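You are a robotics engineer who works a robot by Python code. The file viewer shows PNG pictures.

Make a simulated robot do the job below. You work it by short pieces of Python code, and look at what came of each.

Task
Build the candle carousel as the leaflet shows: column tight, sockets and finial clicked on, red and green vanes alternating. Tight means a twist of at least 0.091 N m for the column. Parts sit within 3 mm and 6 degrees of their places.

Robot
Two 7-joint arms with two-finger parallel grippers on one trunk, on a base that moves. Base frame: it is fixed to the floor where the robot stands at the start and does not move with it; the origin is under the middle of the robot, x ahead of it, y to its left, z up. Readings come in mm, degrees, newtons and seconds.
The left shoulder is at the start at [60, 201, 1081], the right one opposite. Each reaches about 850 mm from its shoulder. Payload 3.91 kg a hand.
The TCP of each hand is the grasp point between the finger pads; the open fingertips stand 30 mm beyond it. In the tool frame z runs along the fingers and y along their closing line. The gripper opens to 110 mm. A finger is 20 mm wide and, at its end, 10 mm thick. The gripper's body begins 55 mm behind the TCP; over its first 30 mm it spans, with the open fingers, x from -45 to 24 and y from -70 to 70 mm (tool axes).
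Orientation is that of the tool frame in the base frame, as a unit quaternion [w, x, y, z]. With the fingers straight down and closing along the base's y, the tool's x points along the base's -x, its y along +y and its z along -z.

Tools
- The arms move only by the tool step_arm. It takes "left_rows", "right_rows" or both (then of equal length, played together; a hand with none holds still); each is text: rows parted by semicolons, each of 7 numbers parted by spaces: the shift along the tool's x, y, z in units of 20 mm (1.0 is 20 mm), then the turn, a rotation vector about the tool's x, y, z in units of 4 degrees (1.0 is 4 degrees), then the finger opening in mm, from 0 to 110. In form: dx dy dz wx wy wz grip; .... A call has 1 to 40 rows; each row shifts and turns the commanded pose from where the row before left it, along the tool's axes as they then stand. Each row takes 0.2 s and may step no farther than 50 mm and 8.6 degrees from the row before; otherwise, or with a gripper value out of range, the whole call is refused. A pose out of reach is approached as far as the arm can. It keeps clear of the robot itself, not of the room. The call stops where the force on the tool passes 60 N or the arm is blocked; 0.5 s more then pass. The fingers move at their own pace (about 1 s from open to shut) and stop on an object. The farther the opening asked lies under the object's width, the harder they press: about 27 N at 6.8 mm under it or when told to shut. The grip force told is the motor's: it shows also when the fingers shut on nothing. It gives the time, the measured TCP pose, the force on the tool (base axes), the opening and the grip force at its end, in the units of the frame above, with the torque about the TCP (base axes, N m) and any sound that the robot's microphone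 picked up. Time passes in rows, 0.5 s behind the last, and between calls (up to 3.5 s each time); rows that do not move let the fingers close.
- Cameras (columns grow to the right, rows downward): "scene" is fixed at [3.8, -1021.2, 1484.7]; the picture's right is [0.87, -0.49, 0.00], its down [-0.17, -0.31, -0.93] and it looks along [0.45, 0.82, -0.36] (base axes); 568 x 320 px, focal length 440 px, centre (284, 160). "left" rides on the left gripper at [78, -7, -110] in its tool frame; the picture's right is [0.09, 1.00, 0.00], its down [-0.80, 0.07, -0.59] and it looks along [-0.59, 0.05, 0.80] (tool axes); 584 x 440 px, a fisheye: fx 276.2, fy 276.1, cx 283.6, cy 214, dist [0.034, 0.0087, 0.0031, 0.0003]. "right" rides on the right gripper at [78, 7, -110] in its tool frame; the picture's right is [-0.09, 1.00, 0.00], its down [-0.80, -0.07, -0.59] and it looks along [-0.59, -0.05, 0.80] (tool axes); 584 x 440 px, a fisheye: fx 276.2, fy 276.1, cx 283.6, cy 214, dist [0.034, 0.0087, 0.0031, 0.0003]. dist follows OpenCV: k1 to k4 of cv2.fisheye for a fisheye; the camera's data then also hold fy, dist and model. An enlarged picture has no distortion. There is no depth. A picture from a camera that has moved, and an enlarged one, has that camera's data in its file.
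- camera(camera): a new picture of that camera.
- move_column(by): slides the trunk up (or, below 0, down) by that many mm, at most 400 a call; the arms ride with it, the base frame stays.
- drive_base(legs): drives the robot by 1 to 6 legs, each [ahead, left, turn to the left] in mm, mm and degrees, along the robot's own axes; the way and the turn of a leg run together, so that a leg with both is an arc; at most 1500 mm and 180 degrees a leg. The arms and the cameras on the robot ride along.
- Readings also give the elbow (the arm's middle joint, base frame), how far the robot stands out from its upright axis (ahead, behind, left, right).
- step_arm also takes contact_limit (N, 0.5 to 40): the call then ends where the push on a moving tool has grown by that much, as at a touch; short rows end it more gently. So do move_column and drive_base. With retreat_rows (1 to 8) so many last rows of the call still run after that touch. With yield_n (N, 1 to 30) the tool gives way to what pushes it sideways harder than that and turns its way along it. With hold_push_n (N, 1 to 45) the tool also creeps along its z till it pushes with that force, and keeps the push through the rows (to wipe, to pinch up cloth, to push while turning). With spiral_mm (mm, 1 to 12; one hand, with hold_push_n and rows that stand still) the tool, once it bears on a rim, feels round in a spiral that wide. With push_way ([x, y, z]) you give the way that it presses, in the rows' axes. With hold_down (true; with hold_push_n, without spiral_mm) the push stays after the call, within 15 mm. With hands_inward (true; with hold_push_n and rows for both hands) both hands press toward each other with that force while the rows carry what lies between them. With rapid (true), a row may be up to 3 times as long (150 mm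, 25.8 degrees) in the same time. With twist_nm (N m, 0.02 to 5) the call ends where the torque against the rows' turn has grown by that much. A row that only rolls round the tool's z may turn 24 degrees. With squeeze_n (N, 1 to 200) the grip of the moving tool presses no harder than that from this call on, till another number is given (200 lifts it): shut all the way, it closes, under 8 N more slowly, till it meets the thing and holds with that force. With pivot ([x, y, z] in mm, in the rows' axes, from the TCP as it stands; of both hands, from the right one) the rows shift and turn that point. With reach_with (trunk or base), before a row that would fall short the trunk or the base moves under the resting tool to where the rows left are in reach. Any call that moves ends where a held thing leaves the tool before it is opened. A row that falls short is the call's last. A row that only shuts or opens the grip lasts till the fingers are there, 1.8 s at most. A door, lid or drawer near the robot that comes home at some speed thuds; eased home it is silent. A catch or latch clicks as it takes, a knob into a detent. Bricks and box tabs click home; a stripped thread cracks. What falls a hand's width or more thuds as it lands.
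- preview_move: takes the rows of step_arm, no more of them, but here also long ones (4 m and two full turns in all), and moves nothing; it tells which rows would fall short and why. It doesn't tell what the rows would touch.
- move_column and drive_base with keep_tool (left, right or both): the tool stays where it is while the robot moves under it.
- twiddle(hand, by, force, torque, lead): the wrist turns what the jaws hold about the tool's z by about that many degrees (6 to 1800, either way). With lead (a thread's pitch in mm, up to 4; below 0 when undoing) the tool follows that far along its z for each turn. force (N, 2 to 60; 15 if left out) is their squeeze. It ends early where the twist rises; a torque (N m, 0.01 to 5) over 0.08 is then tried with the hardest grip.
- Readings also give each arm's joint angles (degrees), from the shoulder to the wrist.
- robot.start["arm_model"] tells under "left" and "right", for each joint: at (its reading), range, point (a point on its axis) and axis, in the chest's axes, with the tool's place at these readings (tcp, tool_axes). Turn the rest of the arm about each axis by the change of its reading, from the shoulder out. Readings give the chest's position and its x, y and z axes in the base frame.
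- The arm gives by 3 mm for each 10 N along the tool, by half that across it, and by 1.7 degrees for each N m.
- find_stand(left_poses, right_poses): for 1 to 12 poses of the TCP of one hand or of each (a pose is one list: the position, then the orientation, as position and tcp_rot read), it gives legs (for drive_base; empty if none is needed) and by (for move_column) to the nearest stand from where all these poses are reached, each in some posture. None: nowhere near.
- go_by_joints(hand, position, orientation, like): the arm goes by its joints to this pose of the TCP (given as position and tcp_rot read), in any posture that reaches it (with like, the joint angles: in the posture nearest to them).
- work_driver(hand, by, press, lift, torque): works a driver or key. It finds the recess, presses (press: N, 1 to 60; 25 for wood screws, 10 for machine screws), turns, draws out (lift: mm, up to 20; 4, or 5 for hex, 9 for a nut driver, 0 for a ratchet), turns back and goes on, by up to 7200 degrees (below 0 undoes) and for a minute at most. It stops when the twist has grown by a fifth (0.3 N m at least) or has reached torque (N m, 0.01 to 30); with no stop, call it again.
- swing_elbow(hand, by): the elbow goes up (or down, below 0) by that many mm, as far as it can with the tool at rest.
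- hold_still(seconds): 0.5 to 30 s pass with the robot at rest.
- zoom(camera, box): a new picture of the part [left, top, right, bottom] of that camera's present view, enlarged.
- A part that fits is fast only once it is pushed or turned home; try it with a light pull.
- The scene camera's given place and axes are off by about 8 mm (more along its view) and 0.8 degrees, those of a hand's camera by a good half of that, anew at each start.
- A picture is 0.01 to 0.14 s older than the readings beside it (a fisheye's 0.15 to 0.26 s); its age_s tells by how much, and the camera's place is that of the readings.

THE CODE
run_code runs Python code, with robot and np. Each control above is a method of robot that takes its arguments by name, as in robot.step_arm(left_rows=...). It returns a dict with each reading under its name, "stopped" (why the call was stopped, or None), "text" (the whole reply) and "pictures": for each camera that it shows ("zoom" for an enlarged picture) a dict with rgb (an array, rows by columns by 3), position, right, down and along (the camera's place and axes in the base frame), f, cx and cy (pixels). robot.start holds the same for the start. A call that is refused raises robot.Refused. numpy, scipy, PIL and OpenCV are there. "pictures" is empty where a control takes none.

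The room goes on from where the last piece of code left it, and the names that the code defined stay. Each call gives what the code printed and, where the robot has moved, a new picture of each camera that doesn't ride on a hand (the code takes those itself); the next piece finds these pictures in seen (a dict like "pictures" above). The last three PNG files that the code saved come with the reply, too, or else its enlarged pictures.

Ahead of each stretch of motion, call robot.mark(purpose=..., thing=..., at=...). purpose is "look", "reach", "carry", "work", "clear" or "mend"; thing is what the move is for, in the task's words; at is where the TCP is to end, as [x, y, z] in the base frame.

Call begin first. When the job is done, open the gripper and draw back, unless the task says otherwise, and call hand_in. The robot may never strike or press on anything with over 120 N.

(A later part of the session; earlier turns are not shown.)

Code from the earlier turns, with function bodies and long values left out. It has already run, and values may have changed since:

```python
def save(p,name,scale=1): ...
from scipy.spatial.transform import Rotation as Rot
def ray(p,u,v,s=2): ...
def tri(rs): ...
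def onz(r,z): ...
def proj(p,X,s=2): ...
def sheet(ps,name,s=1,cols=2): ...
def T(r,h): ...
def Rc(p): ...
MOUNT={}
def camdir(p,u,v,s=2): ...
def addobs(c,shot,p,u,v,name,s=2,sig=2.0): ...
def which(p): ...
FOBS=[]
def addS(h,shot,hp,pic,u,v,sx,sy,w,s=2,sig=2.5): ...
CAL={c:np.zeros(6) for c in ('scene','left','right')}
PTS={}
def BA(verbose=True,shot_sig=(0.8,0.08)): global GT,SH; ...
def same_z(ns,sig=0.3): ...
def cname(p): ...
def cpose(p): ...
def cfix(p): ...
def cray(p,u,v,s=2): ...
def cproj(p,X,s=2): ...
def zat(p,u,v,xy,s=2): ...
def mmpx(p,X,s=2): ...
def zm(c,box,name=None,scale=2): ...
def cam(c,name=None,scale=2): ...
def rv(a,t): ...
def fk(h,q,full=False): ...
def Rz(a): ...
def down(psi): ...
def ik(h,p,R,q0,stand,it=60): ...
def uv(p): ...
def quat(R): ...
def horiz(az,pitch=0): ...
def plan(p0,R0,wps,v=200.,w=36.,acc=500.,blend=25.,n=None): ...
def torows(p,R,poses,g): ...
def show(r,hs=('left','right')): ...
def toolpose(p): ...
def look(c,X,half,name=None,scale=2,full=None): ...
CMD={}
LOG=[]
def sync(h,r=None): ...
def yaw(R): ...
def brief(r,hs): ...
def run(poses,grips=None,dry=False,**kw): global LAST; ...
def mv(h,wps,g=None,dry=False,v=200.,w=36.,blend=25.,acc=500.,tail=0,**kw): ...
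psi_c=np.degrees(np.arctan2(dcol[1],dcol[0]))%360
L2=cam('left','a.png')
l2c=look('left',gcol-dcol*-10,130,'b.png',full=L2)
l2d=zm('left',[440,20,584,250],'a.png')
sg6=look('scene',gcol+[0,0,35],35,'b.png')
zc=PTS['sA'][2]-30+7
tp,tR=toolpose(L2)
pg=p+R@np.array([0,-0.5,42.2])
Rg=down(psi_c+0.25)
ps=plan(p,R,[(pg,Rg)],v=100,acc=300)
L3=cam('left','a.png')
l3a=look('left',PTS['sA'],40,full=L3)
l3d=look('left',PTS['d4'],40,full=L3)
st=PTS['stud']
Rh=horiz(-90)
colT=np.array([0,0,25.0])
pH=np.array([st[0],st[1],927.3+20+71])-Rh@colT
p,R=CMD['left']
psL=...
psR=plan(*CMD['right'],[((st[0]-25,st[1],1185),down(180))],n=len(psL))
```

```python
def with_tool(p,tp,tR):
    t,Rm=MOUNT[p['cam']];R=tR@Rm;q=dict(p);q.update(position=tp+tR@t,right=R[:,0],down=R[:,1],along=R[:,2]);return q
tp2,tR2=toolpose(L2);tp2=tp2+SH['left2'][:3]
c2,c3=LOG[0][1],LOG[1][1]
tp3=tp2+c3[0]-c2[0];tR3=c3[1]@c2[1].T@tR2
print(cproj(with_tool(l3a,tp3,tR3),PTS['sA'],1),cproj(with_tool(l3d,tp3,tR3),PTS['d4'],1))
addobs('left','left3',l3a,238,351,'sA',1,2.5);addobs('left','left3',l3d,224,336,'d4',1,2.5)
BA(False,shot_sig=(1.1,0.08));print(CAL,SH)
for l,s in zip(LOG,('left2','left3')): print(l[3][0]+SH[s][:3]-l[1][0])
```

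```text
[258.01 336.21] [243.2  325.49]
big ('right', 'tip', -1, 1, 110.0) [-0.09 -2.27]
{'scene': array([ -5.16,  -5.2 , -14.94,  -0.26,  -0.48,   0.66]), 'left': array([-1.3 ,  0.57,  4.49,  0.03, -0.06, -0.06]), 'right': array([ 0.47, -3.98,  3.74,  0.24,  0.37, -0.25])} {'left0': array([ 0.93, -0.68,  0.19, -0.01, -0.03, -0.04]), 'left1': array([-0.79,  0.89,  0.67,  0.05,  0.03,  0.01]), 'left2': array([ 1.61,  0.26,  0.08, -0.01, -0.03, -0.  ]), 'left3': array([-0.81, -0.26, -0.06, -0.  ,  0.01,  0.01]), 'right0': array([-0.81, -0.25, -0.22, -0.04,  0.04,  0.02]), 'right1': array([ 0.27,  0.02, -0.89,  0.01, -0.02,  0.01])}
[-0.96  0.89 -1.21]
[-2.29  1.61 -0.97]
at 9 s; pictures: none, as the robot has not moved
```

```python
st=PTS['stud']
pH=np.array([st[0],st[1],927.3+16+71])-Rh@colT+[1,-1,1]
p,R=CMD['left']
psL=plan(p,R,[(p+[0,0,60],None),((705,275,1070),R),((632,-90,1055),Rh),((pH[0],pH[1]+50,1018),None),(pH,None)],blend=60)
psR=plan(*CMD['right'],[((st[0]-15,st[1],1180),down(180))],n=len(psL))
robot.mark(purpose='carry',thing='column',at=[float(a) for a in pH])
r=run({'left':psL,'right':psR},{'left':0,'right':36})
L4=cam('left');R4=cam('right');sheet([L4,R4],'a.png')
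s7=look('scene',st+[0,0,140],150,'b.png')
```

```text
t 15.7 stopped: None
left read [ 625.5 -270.5 1017.1] -cmd [-1.67  1.29  1.8 ] rot [-0.17  0.17 -0.06] F [-0.6, 0.7, -0.7] Tq [0.0, -0.04, 0.0] w 14.9 gf 26.7 q [15.9, 53.4, 5.6, 107.7, 110.5, 62.7, 4.0] el [603.4, 75.3, 1296.9]
right read [ 609.7 -296.3 1178.4] -cmd [-1.47 -0.51 -1.6 ] rot [-0.11  0.11 -0.34] F [-0.5, 0.2, 0.8] Tq [0.0, 0.04, -0.01] w 35.7 gf 0.0 q [-30.8, 56.1, 6.6, 40.7, -22.1, 95.0, -2.7] el [295.2, -279.4, 1359.9]
>> left joints allow a turn about the tool's z of: [220.0, -170.0] | right joints allow a turn about the tool's z of: [190.0, -180.0]
  cam-cmd [-1.16  0.21  1.41] [-0.21 -0.01 -0.1 ]
  cam-cmd [-2.32  1.36  0.59] [-0.1   0.16 -0.24]
a.png (1168, 440) 584 440
b.png (1136, 640)
at 16 s; pictures: scene, a.png, b.png
```

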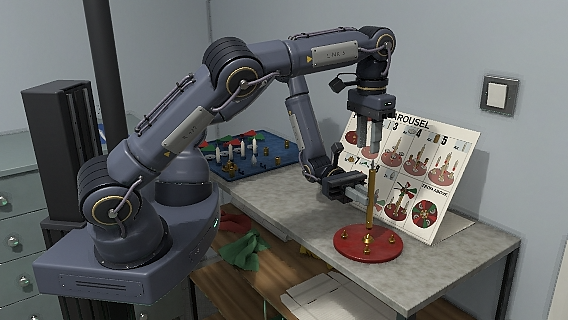

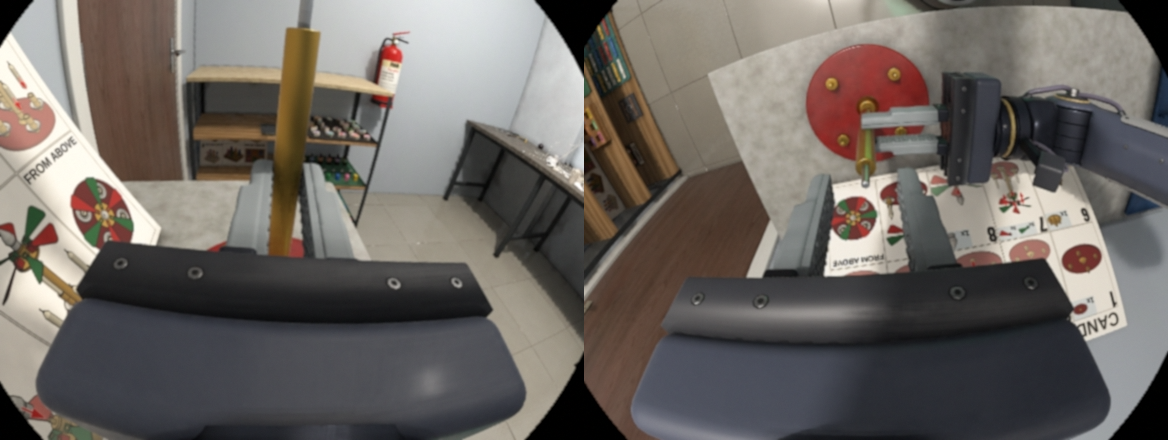

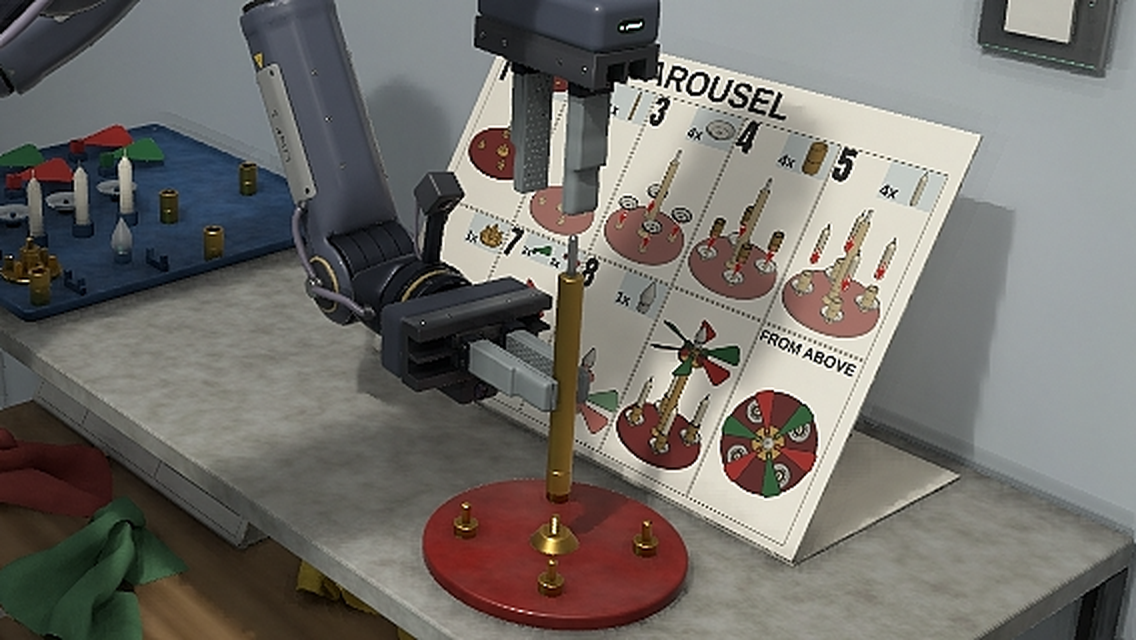

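```python
s8=look('scene',st+[0,0,15],42,'a.png')
s9=look('scene',st+[0,0,195],42,'b.png')
r4a=look('right',st+[0,0,120],85,'c.png',full=R4)
print('pred bottom',cproj(s8,[st[0],st[1],943.3]),'pin',cproj(s9,[st[0],st[1],943.3+176.5]),cproj(r4a,[st[0],st[1],943.3+176.5]))
```

```text
a.png (1136, 640)
b.png (1136, 640)
c.png (1168, 1168)
pred bottom [568.42 314.47] pin [568.22 332.58] [583.52 885.44]
at 16 s; pictures: a.png, b.png, c.png
```

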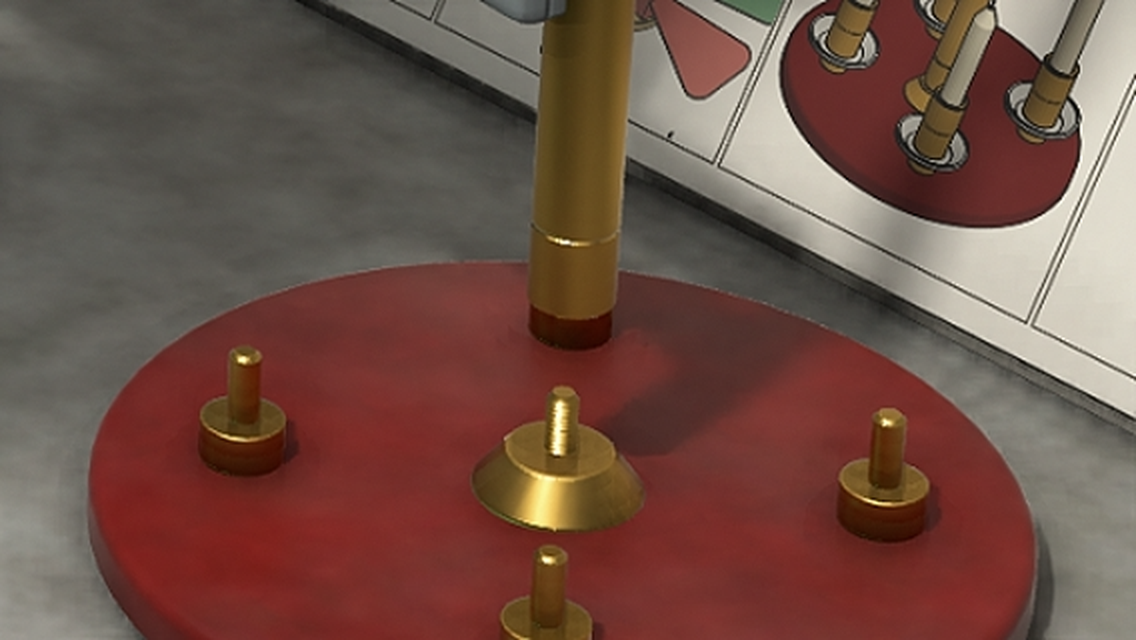

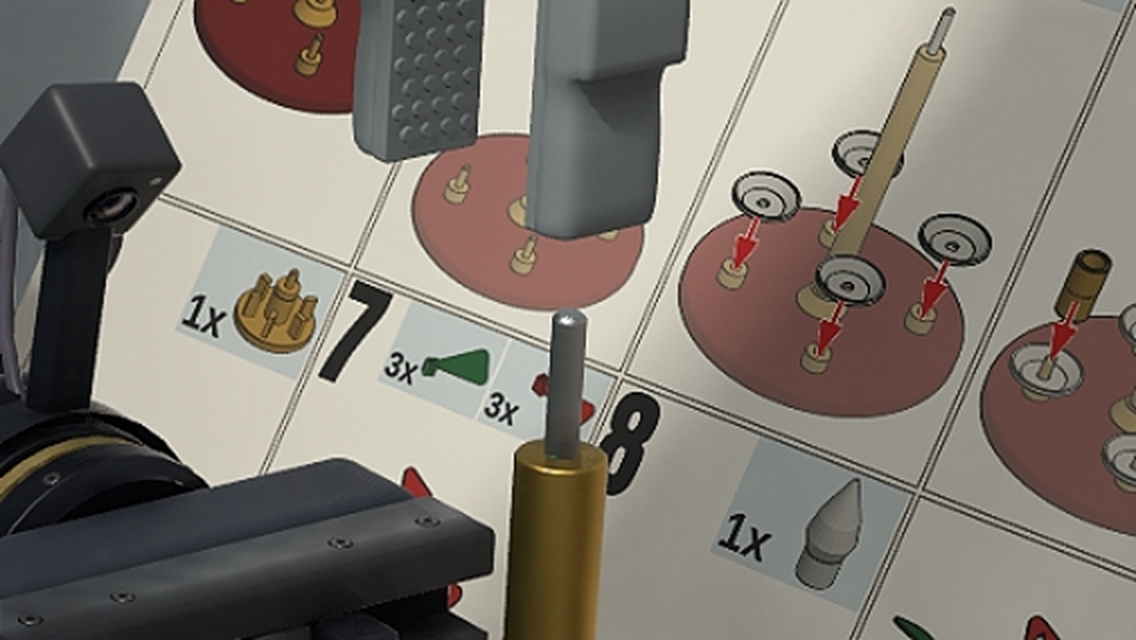

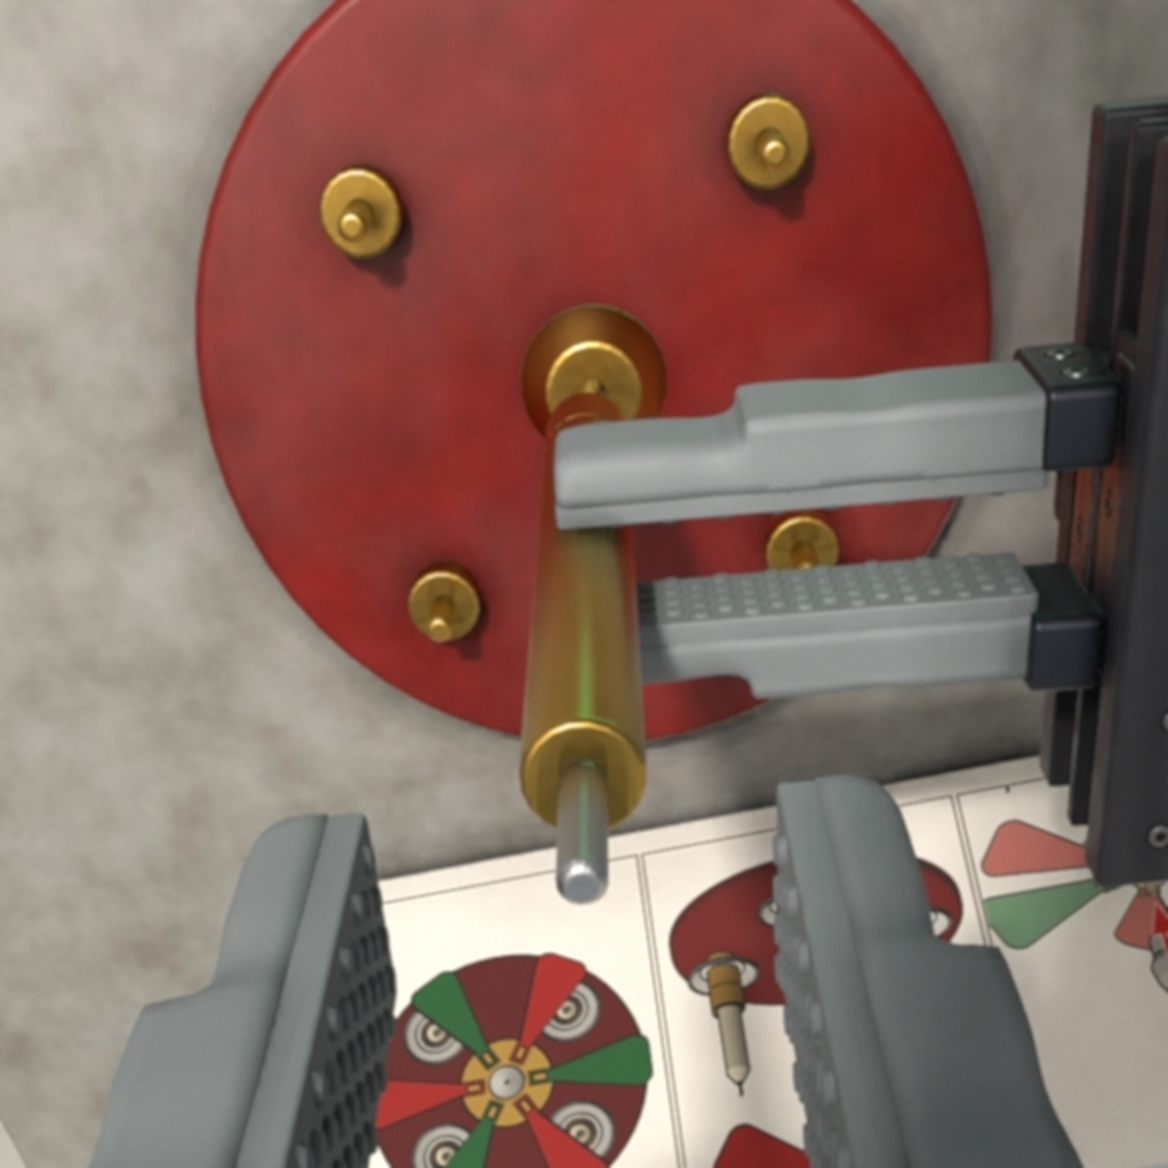

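```python
for k,(u,v) in {'pN':(351,224),'pW':(774,152),'pE':(440,630),'k4top':(582,887),'k4sh':(584,775)}.items(): addobs('right','right4',r4a,u,v,k,2,2.)
addobs('scene','s',s9,569,316,'k4top');addobs('scene','s',s9,562,457,'k4sh')
for (u,v),sx,sy in (((363,815),1,-1),((778,785),1,1)): FOBS.append(('right',camdir(r4a,u,v,2),sx,sy,35.7,1.5/r4a['f']))
addS('right','right4',R4,s9,388,162,1,1,35.7);addS('right','right4',R4,s9,479,143,-1,1,35.7);addS('right','right4',R4,s9,527,233,1,-1,35.7)
BA(False,shot_sig=(1.1,0.08));print(CAL,SH['right4'],GT)
for k in ('stud','pN','pW','pE','pF','k4top','k4sh'): print(k,PTS[k])
print('bottom',tri([cray(s8,574,296),cray(r4a,587,432)]))
tp,tR=toolpose(R4);tp=tp+SH['right4'][:3];print('right true',tp,tp-CMD['right'][0])
print('col dia',93*mmpx(s9,PTS['k4sh']),'pin',34*mmpx(s9,PTS['k4top']))
```

```text
big ('right', 'tip', -1, 1, 110.0) [-0.25 -2.47]
{'scene': array([ -6.36,  -6.4 , -13.71,  -0.3 ,  -0.44,   0.63]), 'left': array([-1.12,  0.55,  4.36,  0.02, -0.12, -0.08]), 'right': array([ 0.67, -4.3 ,  3.67,  0.14,  0.3 , -0.28])} [ 0.82 -0.59 -0.63 -0.02 -0.05 -0.01] [-0.31  0.78 -0.18]
stud [ 625.46 -295.69  928.1 ]
pN [ 587.36 -339.12  930.06]
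pW [ 581.9  -257.57  930.  ]
pE [ 669.46 -333.69  929.95]
pF [ 663.96 -252.03  929.92]
k4top [ 624.57 -296.39 1124.05]
k4sh [ 624.29 -296.41 1097.83]
bottom (array([ 624.56, -296.5 ,  948.65]), [1.0, 1.0])
right true [ 609.67 -295.01 1179.96] [-1.5   0.77 -0.04]
col dia 16.014740535444627 pin 5.8009578001087245
at 16 s; pictures: none, as the robot has not moved
```

```python
dRr=Rot.from_rotvec(np.radians([0.1,-0.12,0])).as_matrix()
tg=np.array([624.4,-296.4,1093])+[1.5,-0.8,0]
robot.mark(purpose='reach',thing='column',at=[624,-296,1093])
r=mv('right',[(tg+[0,0,70],dRr@down(180)),(tg,None)],g=26,v=120,acc=300,blend=12)
L5=cam('left');R5=cam('right')
l5=look('left',[624.4,-296.4,1072],50,'a.png',full=L5)
s10=look('scene',[624.4,-296.4,1080],42,'b.png')
r5=look('right',[624.4,-296.4,1060],70,'c.png',full=R5)
```

```text
t 17.3 stopped: None
right read [ 623.6 -298.4 1091.4] -cmd [-2.3 -1.2 -1.6] rot [-0.1  -0.22  0.11] F [0.6, 0.5, 0.2] Tq [0.0, -0.02, 0.0] w 25.8 gf 0.1 q [-28.1, 60.0, 6.0, 48.9, -22.4, 82.3, -1.8] el [311.2, -288.2, 1337.3]
>> right joints allow a turn about the tool's z of: [190.0, -180.0]
  cam-cmd [-1.47  0.75 -1.67] [-0.04 -0.2   0.18]
a.png (1168, 1168)
b.png (1136, 640)
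c.png (1168, 1168)
at 17 s; pictures: scene, a.png, b.png, c.png
```

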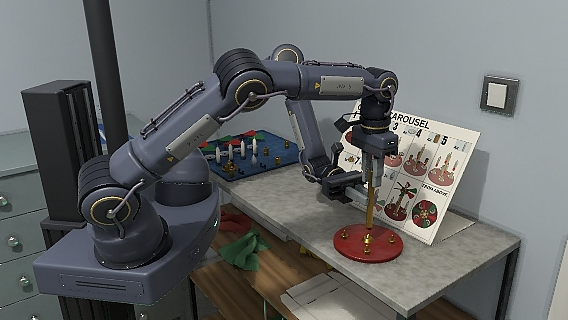

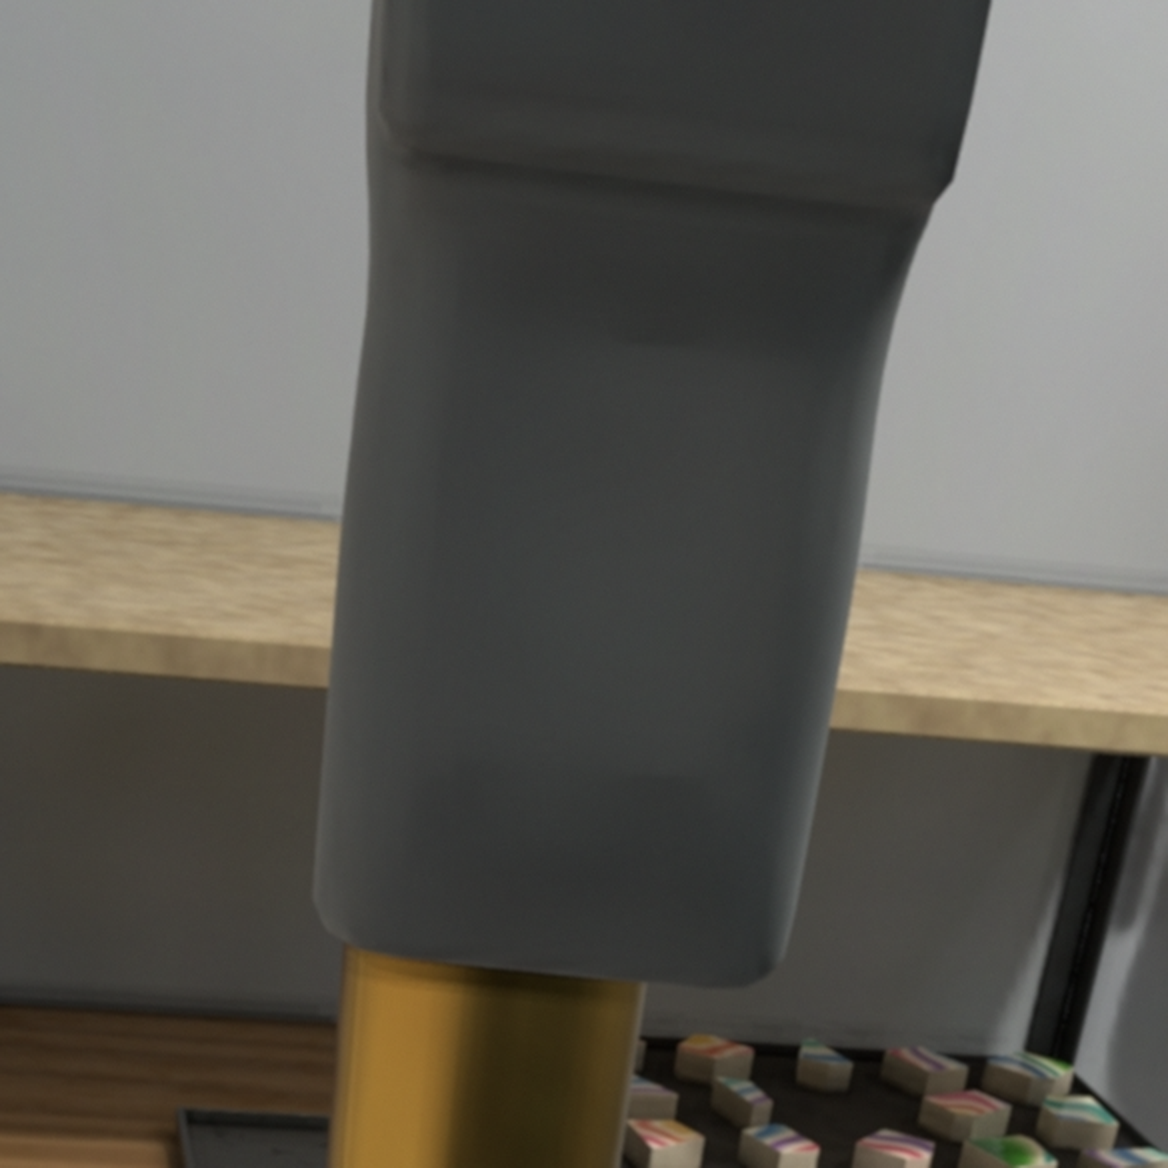

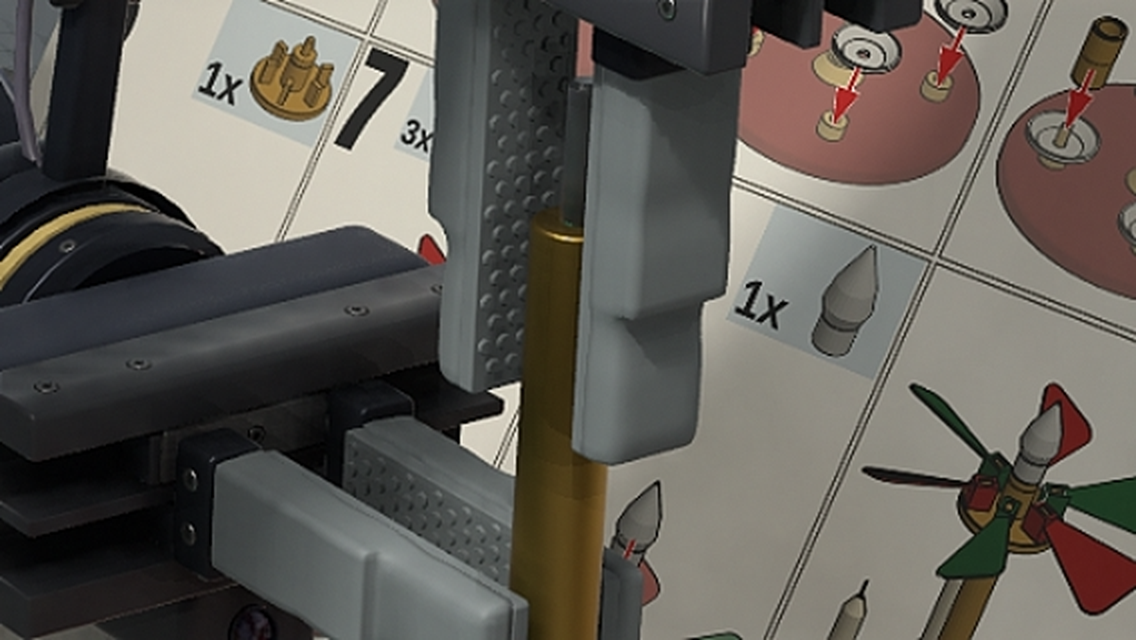

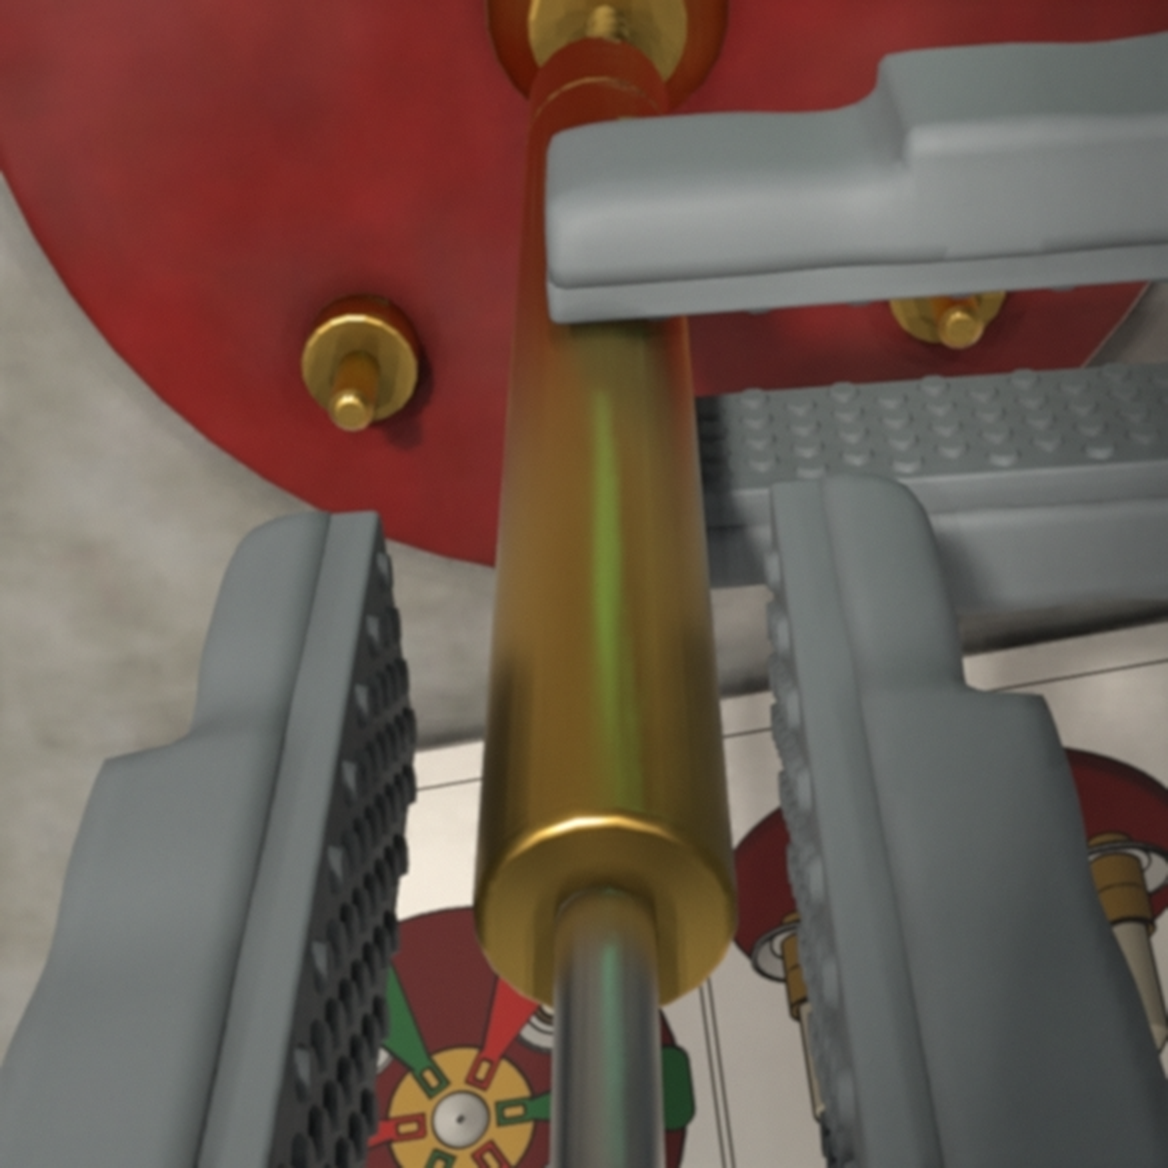

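```python
def onplane(r,n,c):
    o,d=r;n=np.array(n,float);return o+d*(c-o@n)/(d@n)
def tray_(p,u,v,s=2):
    """ray in the tool frame of the hand that bears the camera"""
    h=p['cam'];t,Rm=MOUNT[h];return t+Rm@CAL[h][:3],Rm@Rot.from_rotvec(np.radians(CAL[h][3:])).as_matrix()@camdir(p,u,v,s)
def tproj(p,X,s=2):
    h=p['cam'];t,Rm=MOUNT[h];R=Rm@Rot.from_rotvec(np.radians(CAL[h][3:])).as_matrix();q=dict(p);q.update(position=t+Rm@CAL[h][:3],right=R[:,0],down=R[:,1],along=R[:,2]);return proj(q,X,s)
for dz in (16,19,22):
    print(dz,[onplane(tray_(l5,*a),[0,0,1],25-dz) for a in ((315,870),(797,900))])
print('col',[onplane(tray_(l5,*a),[0,0,1],25) for a in ((341,990),(641,1010))])
print('right',onplane(tray_(r5,606,918),[0,0,1],-6),[onplane(tray_(r5,*a),[1,0,0],0) for a in ((476,920),(737,915),(496,570),(708,565))])
print('tips',[onplane(tray_(r5,*a),[0,0,1],30) for a in ((378,512),(772,484))])
```

```text
16 [array([47.95, -9.36,  9.  ]), array([48.64, 12.04,  9.  ])]
19 [array([48.64, -9.32,  6.  ]), array([49.32, 11.52,  6.  ])]
22 [array([49.34, -9.28,  3.  ]), array([50.  , 11.01,  3.  ])]
col [array([38.53, -7.81, 25.  ]), array([38.95,  7.75, 25.  ])]
right [ 0.91  1.49 -6.  ] [array([ 0.  , -6.29, -4.25]), array([ 0.  ,  9.08, -5.36]), array([ 0.  , -6.78, 37.62]), array([ 0.  ,  9.  , 36.07])]
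tips [array([  9.48, -13.65,  30.  ]), array([ 9.39, 13.68, 30.  ])]
at 17 s; pictures: none, as the robot has not moved
```

```python
p,R=CMD['right']
r=run({'right':[(p+[0.5,0.65,0],R),(p+[1.0,1.3,0],R)]},{'right':22})
L5=cam('left');R5=cam('right')
l5=look('left',[624.4,-296.4,1072],50,full=L5)
r5=look('right',[624.4,-296.4,1060],70,full=R5);sheet([l5,r5],'a.png')
```

```text
t 18.4 stopped: None
right read [ 624.9 -296.8 1090.4] -cmd [-2.  -0.9 -2.6] rot [ 0.01 -0.11 -0.  ] F [-1.2, 0.5, 0.2] Tq [0.02, 0.0, 0.05] w 21.5 gf 0.0 q [-28.2, 60.3, 6.0, 48.5, -22.3, 82.6, -1.7] el [311.8, -289.9, 1337.6]
>> right joints allow a turn about the tool's z of: [190.0, -180.0]
  cam-cmd [-2.19  1.   -0.44] [ 0.04 -0.08  0.17]
a.png (1168, 584) 584 584
at 18 s; pictures: scene, a.png
```

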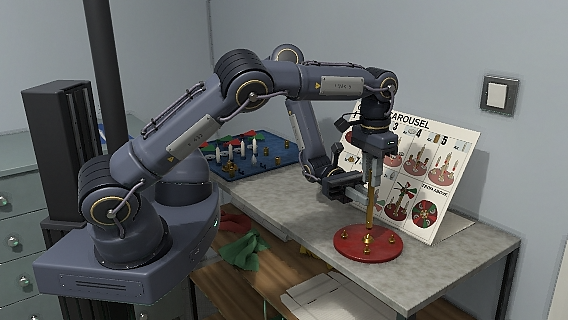

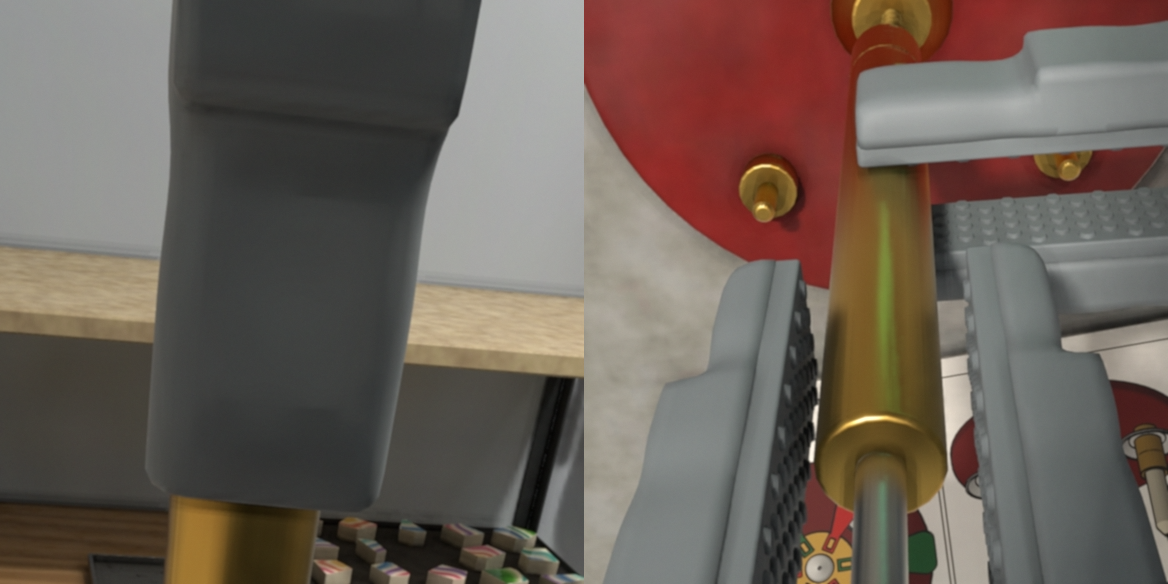

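```python
a=[onplane(tray_(l5,*a,s=1),[0,0,1],25-17) for a in ((146,455),(386,470))];b=[onplane(tray_(l5,*a,s=1),[0,0,1],25) for a in ((170,505),(319,515))]
c=[onplane(tray_(r5,*a,s=1),[1,0,0],0) for a in ((815-584,464),(947-584,458))]
print(a,b,c)
ex=np.mean(a,0)[1]-np.mean(b,0)[1];ey=np.mean(c,0)[1];print(ex,ey)
if abs(ex)<0.45 and abs(ey)<0.6:
    r=run({'right':[CMD['right']]},{'right':0})
    brief(r,['left'])
```

```text
[array([ 46.41, -10.21,   8.  ]), array([47.08, 11.1 ,  8.  ])] [array([37.5 , -7.76, 25.  ]), array([37.91,  7.77, 25.  ])] [array([ 0.  , -8.56, -3.87]), array([ 0.  ,  7.11, -4.35])]
0.4371796389478839 -0.7273121405423715
at 18 s; pictures: none, as the robot has not moved
```

```python
r=run({'right':[CMD['right']]},{'right':0});brief(r,['left'])
Rp=horiz(-90,38)
Cb=np.array([st[0],st[1]+68,909.0+5])
pP=Cb-Rp@np.array([-10,0,30])+[1,-0.5,-1]
p,R=CMD['left']
ps=[(p,R)]*2+plan(p,R,[(p+[0,35,0],None),(pP+[0,0,25],Rp),(pP,None)],blend=20,v=160,acc=400)
run({'left':ps},{'left':26},dry=True)
for p_,R_ in ps: print(p_.round(0),(p_+R_@[0,0,30]).round(0),(p_+R_@[78,0,-110]).round(0),(p_+R_@[24,0,-55]).round(0))
```

```text
t 19.2 stopped: None
right read [ 626.4 -296.6 1091.2] -cmd [-0.5 -0.7 -1.8] rot [-0.1  -0.11 -0.  ] F [-0.9, 0.0, 0.2] Tq [0.02, 0.03, 0.02] w 15.3 gf 27.0 q [-28.2, 60.4, 6.0, 48.3, -22.4, 82.8, -1.8] el [311.8, -289.9, 1337.6]
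>> right joints allow a turn about the tool's z of: [190.0, -180.0]
  cam-cmd [-1.96  0.44 -0.26] [0.   0.01 0.18]
t 19.2 stopped: None
left read [ 625.6 -270.4 1017. ] -cmd [-1.57  1.39  1.7 ] rot [-0.11  0.11 -0.  ] F [-0.3, 1.0, -1.3] Tq [-0.03, 0.03, 0.0] w 14.9 gf 27.0 q [15.9, 53.4, 5.5, 107.7, 110.5, 62.7, 4.0] el [603.4, 75.3, 1296.9]
>> right joints allow a turn about the tool's z of: [190.0, -180.0]
12 rows: every row is in reach
[ 627. -272. 1015.] [ 627. -302. 1015.] [ 627. -162. 1093.] [ 627. -217. 1039.]
[ 627. -272. 1015.] [ 627. -302. 1015.] [ 627. -162. 1093.] [ 627. -217. 1039.]
[ 627. -265. 1015.] [ 627. -295. 1015.] [ 627. -155. 1093.] [ 627. -210. 1039.]
[ 627. -246. 1015.] [ 627. -276. 1015.] [ 627. -136. 1093.] [ 627. -191. 1039.]
[ 627. -234. 1009.] [ 627. -264. 1007.] [ 627. -130. 1096.] [ 627. -181. 1037.]
[ 627. -229. 1000.] [ 627. -258.  994.] [ 627. -136. 1098.] [ 627. -180. 1034.]
[ 627. -225.  991.] [ 627. -253.  982.] [ 627. -144. 1099.] [ 627. -180. 1031.]
[ 627. -220.  982.] [ 627. -247.  970.] [ 627. -152. 1099.] [ 627. -180. 1027.]
[ 627. -216.  974.] [ 627. -241.  958.] [ 627. -162. 1097.] [ 627. -181. 1023.]
[ 627. -212.  963.] [ 627. -236.  945.] [ 627. -170. 1091.] [ 627. -182. 1015.]
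[ 627. -211.  946.] [ 627. -234.  928.] [ 627. -172. 1075.] [ 627. -182.  999.]
[ 627. -211.  939.] [ 627. -234.  921.] [ 627. -172. 1069.] [ 627. -182.  992.]
at 19 s; pictures: scene
```

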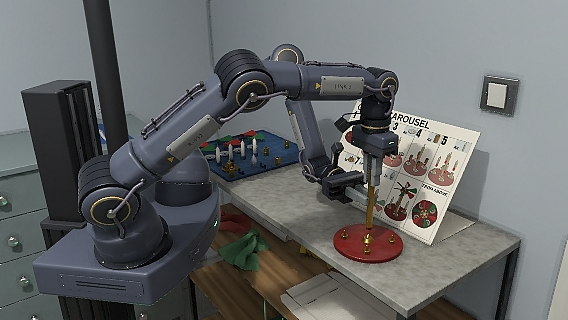

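```python
robot.mark(purpose='reach',thing='base',at=[float(a) for a in pP])
r=run({'left':ps[1:]},{'left':26})
brief(r,['right'])
L6=cam('left','a.png')
s11=look('scene',st+[0,30,15],50,'b.png')
l6=look('left',st+[0,0,8],45,'c.png',full=L6)
```

```text
t 22.3 stopped: None
left read [ 625.7 -210.   941.7] -cmd [-1.47  0.8   2.35] rot [-0.12 -0.    0.18] F [-0.4, -0.5, 0.1] Tq [-0.01, -0.02, 0.0] w 26.0 gf 0.0 q [6.4, 44.0, -5.9, 112.2, 98.1, 31.0, 21.6] el [563.5, 70.9, 1351.1]
>> left joints allow a turn about the tool's z of: [200.0, -150.0]
  cam-cmd [-0.25  1.9   1.79] [-0.07 -0.16 -0.06]
t 22.3 stopped: None
right read [ 626.4 -296.4 1091.1] -cmd [-0.5 -0.5 -1.9] rot [-0.1  -0.11 -0.  ] F [0.1, -0.3, -0.6] Tq [0.01, 0.0, -0.01] w 15.3 gf 27.3 q [-28.2, 60.4, 6.0, 48.3, -22.3, 82.7, -1.7] el [311.8, -289.9, 1337.6]
>> left joints allow a turn about the tool's z of: [200.0, -150.0]
a.png (1168, 880)
b.png (1136, 640)
c.png (1168, 1168)
at 22 s; pictures: scene, a.png, b.png, c.png
```

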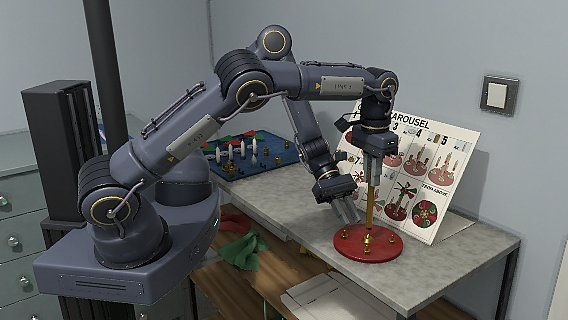

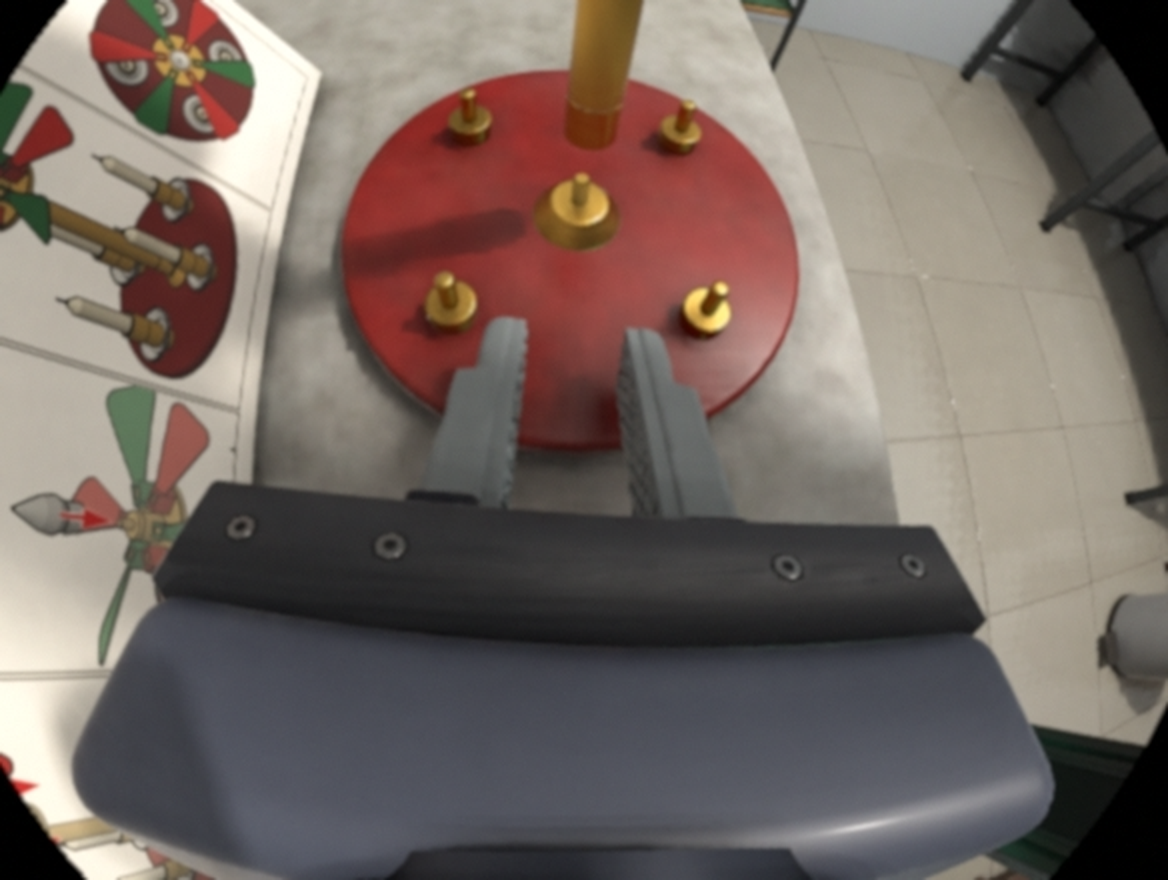

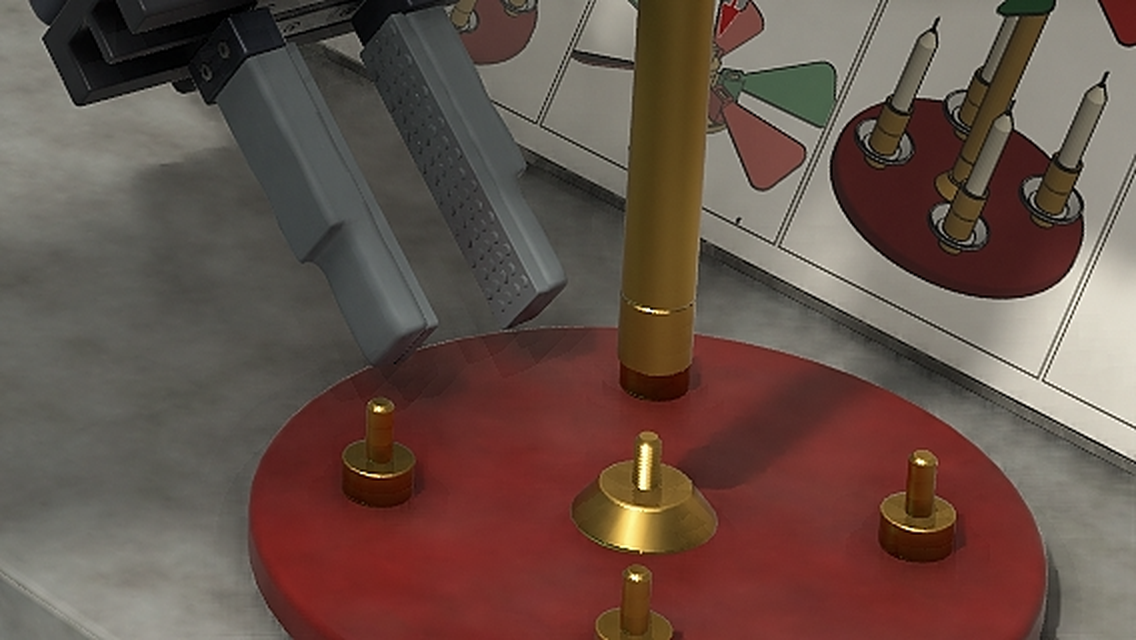

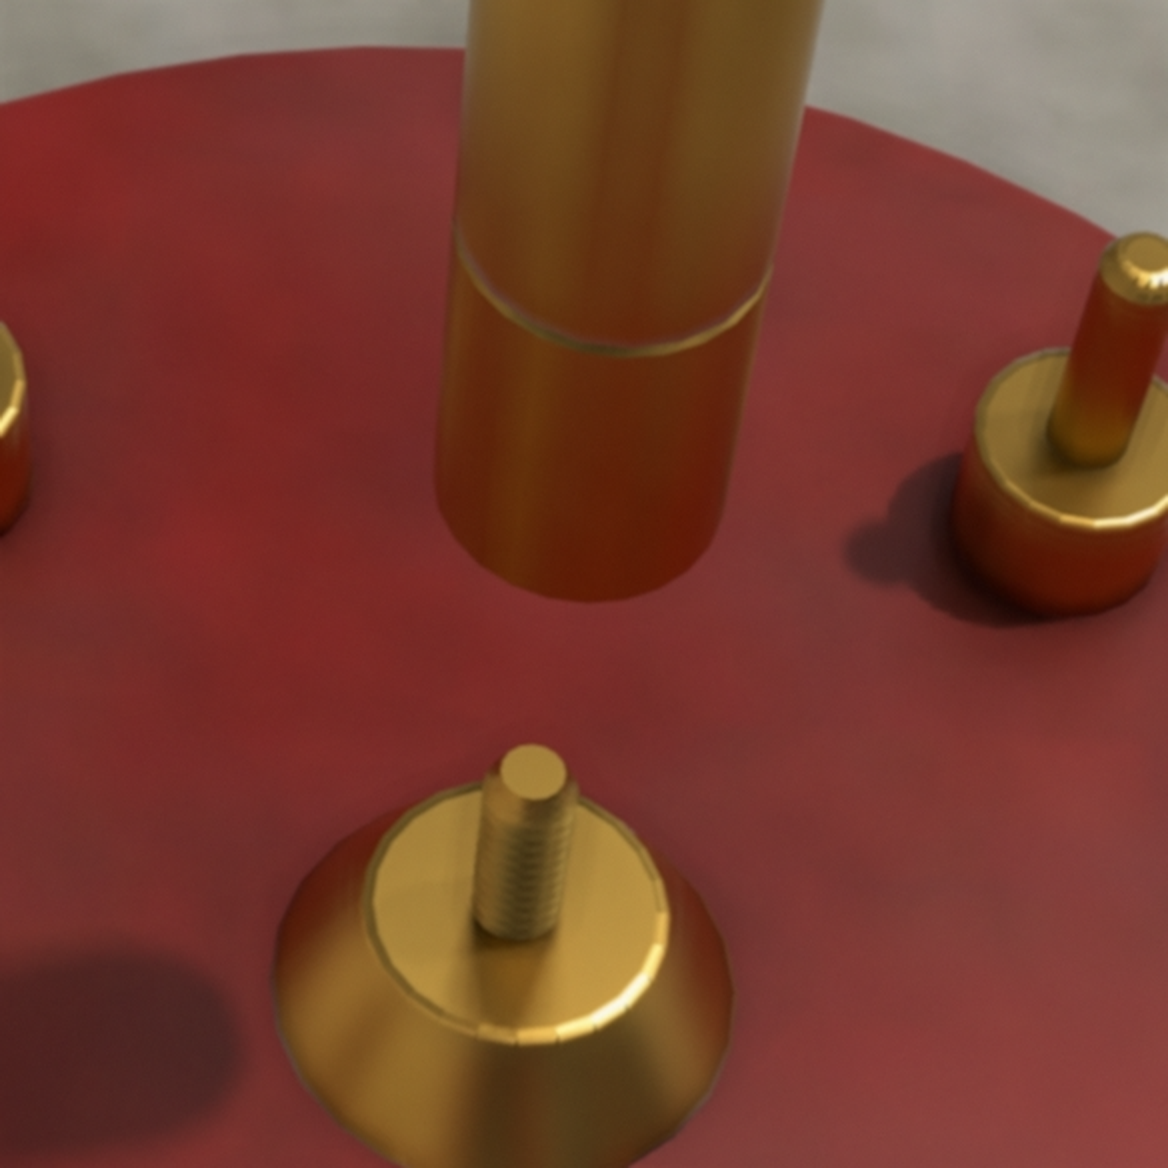

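```python
p,R=CMD['left']
way=R.T@np.array([0,0,-1.])
robot.mark(purpose='work',thing='base',at=[float(a) for a in p-[0,0,7]])
r=run({'left':[(p-[0,0,2],R),(p-[0,0,4],R)]+[(p-[0,0,4],R)]*5},hold_push_n=10,hold_down=True,push_way=[float(a) for a in way])
L7=cam('left')
l7=look('left',st+[0,0,0],90,'a.png',full=L7)
l7b=look('left',st+[0,0,8],45,'b.png',full=L7)
s12=look('scene',st+[0,0,10],24,'c.png')
```

```text
t 23.9 stopped: None
left read [ 625.7 -211.4  933.5] -cmd [-1.47 -0.6  -1.85] rot [-0.7 -0.  -0. ] F [0.8, 0.2, 8.3] Tq [-0.2, 0.08, -0.02] w 26.0 gf 0.0 q [7.1, 45.7, -5.8, 111.7, 100.2, 32.0, 18.7] el [566.8, 70.6, 1341.6]
>> left joints allow a turn about the tool's z of: [200.0, -230.0]
  cam-cmd [-2.35 -0.84 -2.79] [-0.8  -0.05 -0.11]
  resync [ 625.26 -211.52  933.03]
a.png (1168, 1168)
b.png (1168, 1168)
c.png (1136, 640)
at 24 s; pictures: scene, a.png, b.png, c.png
```

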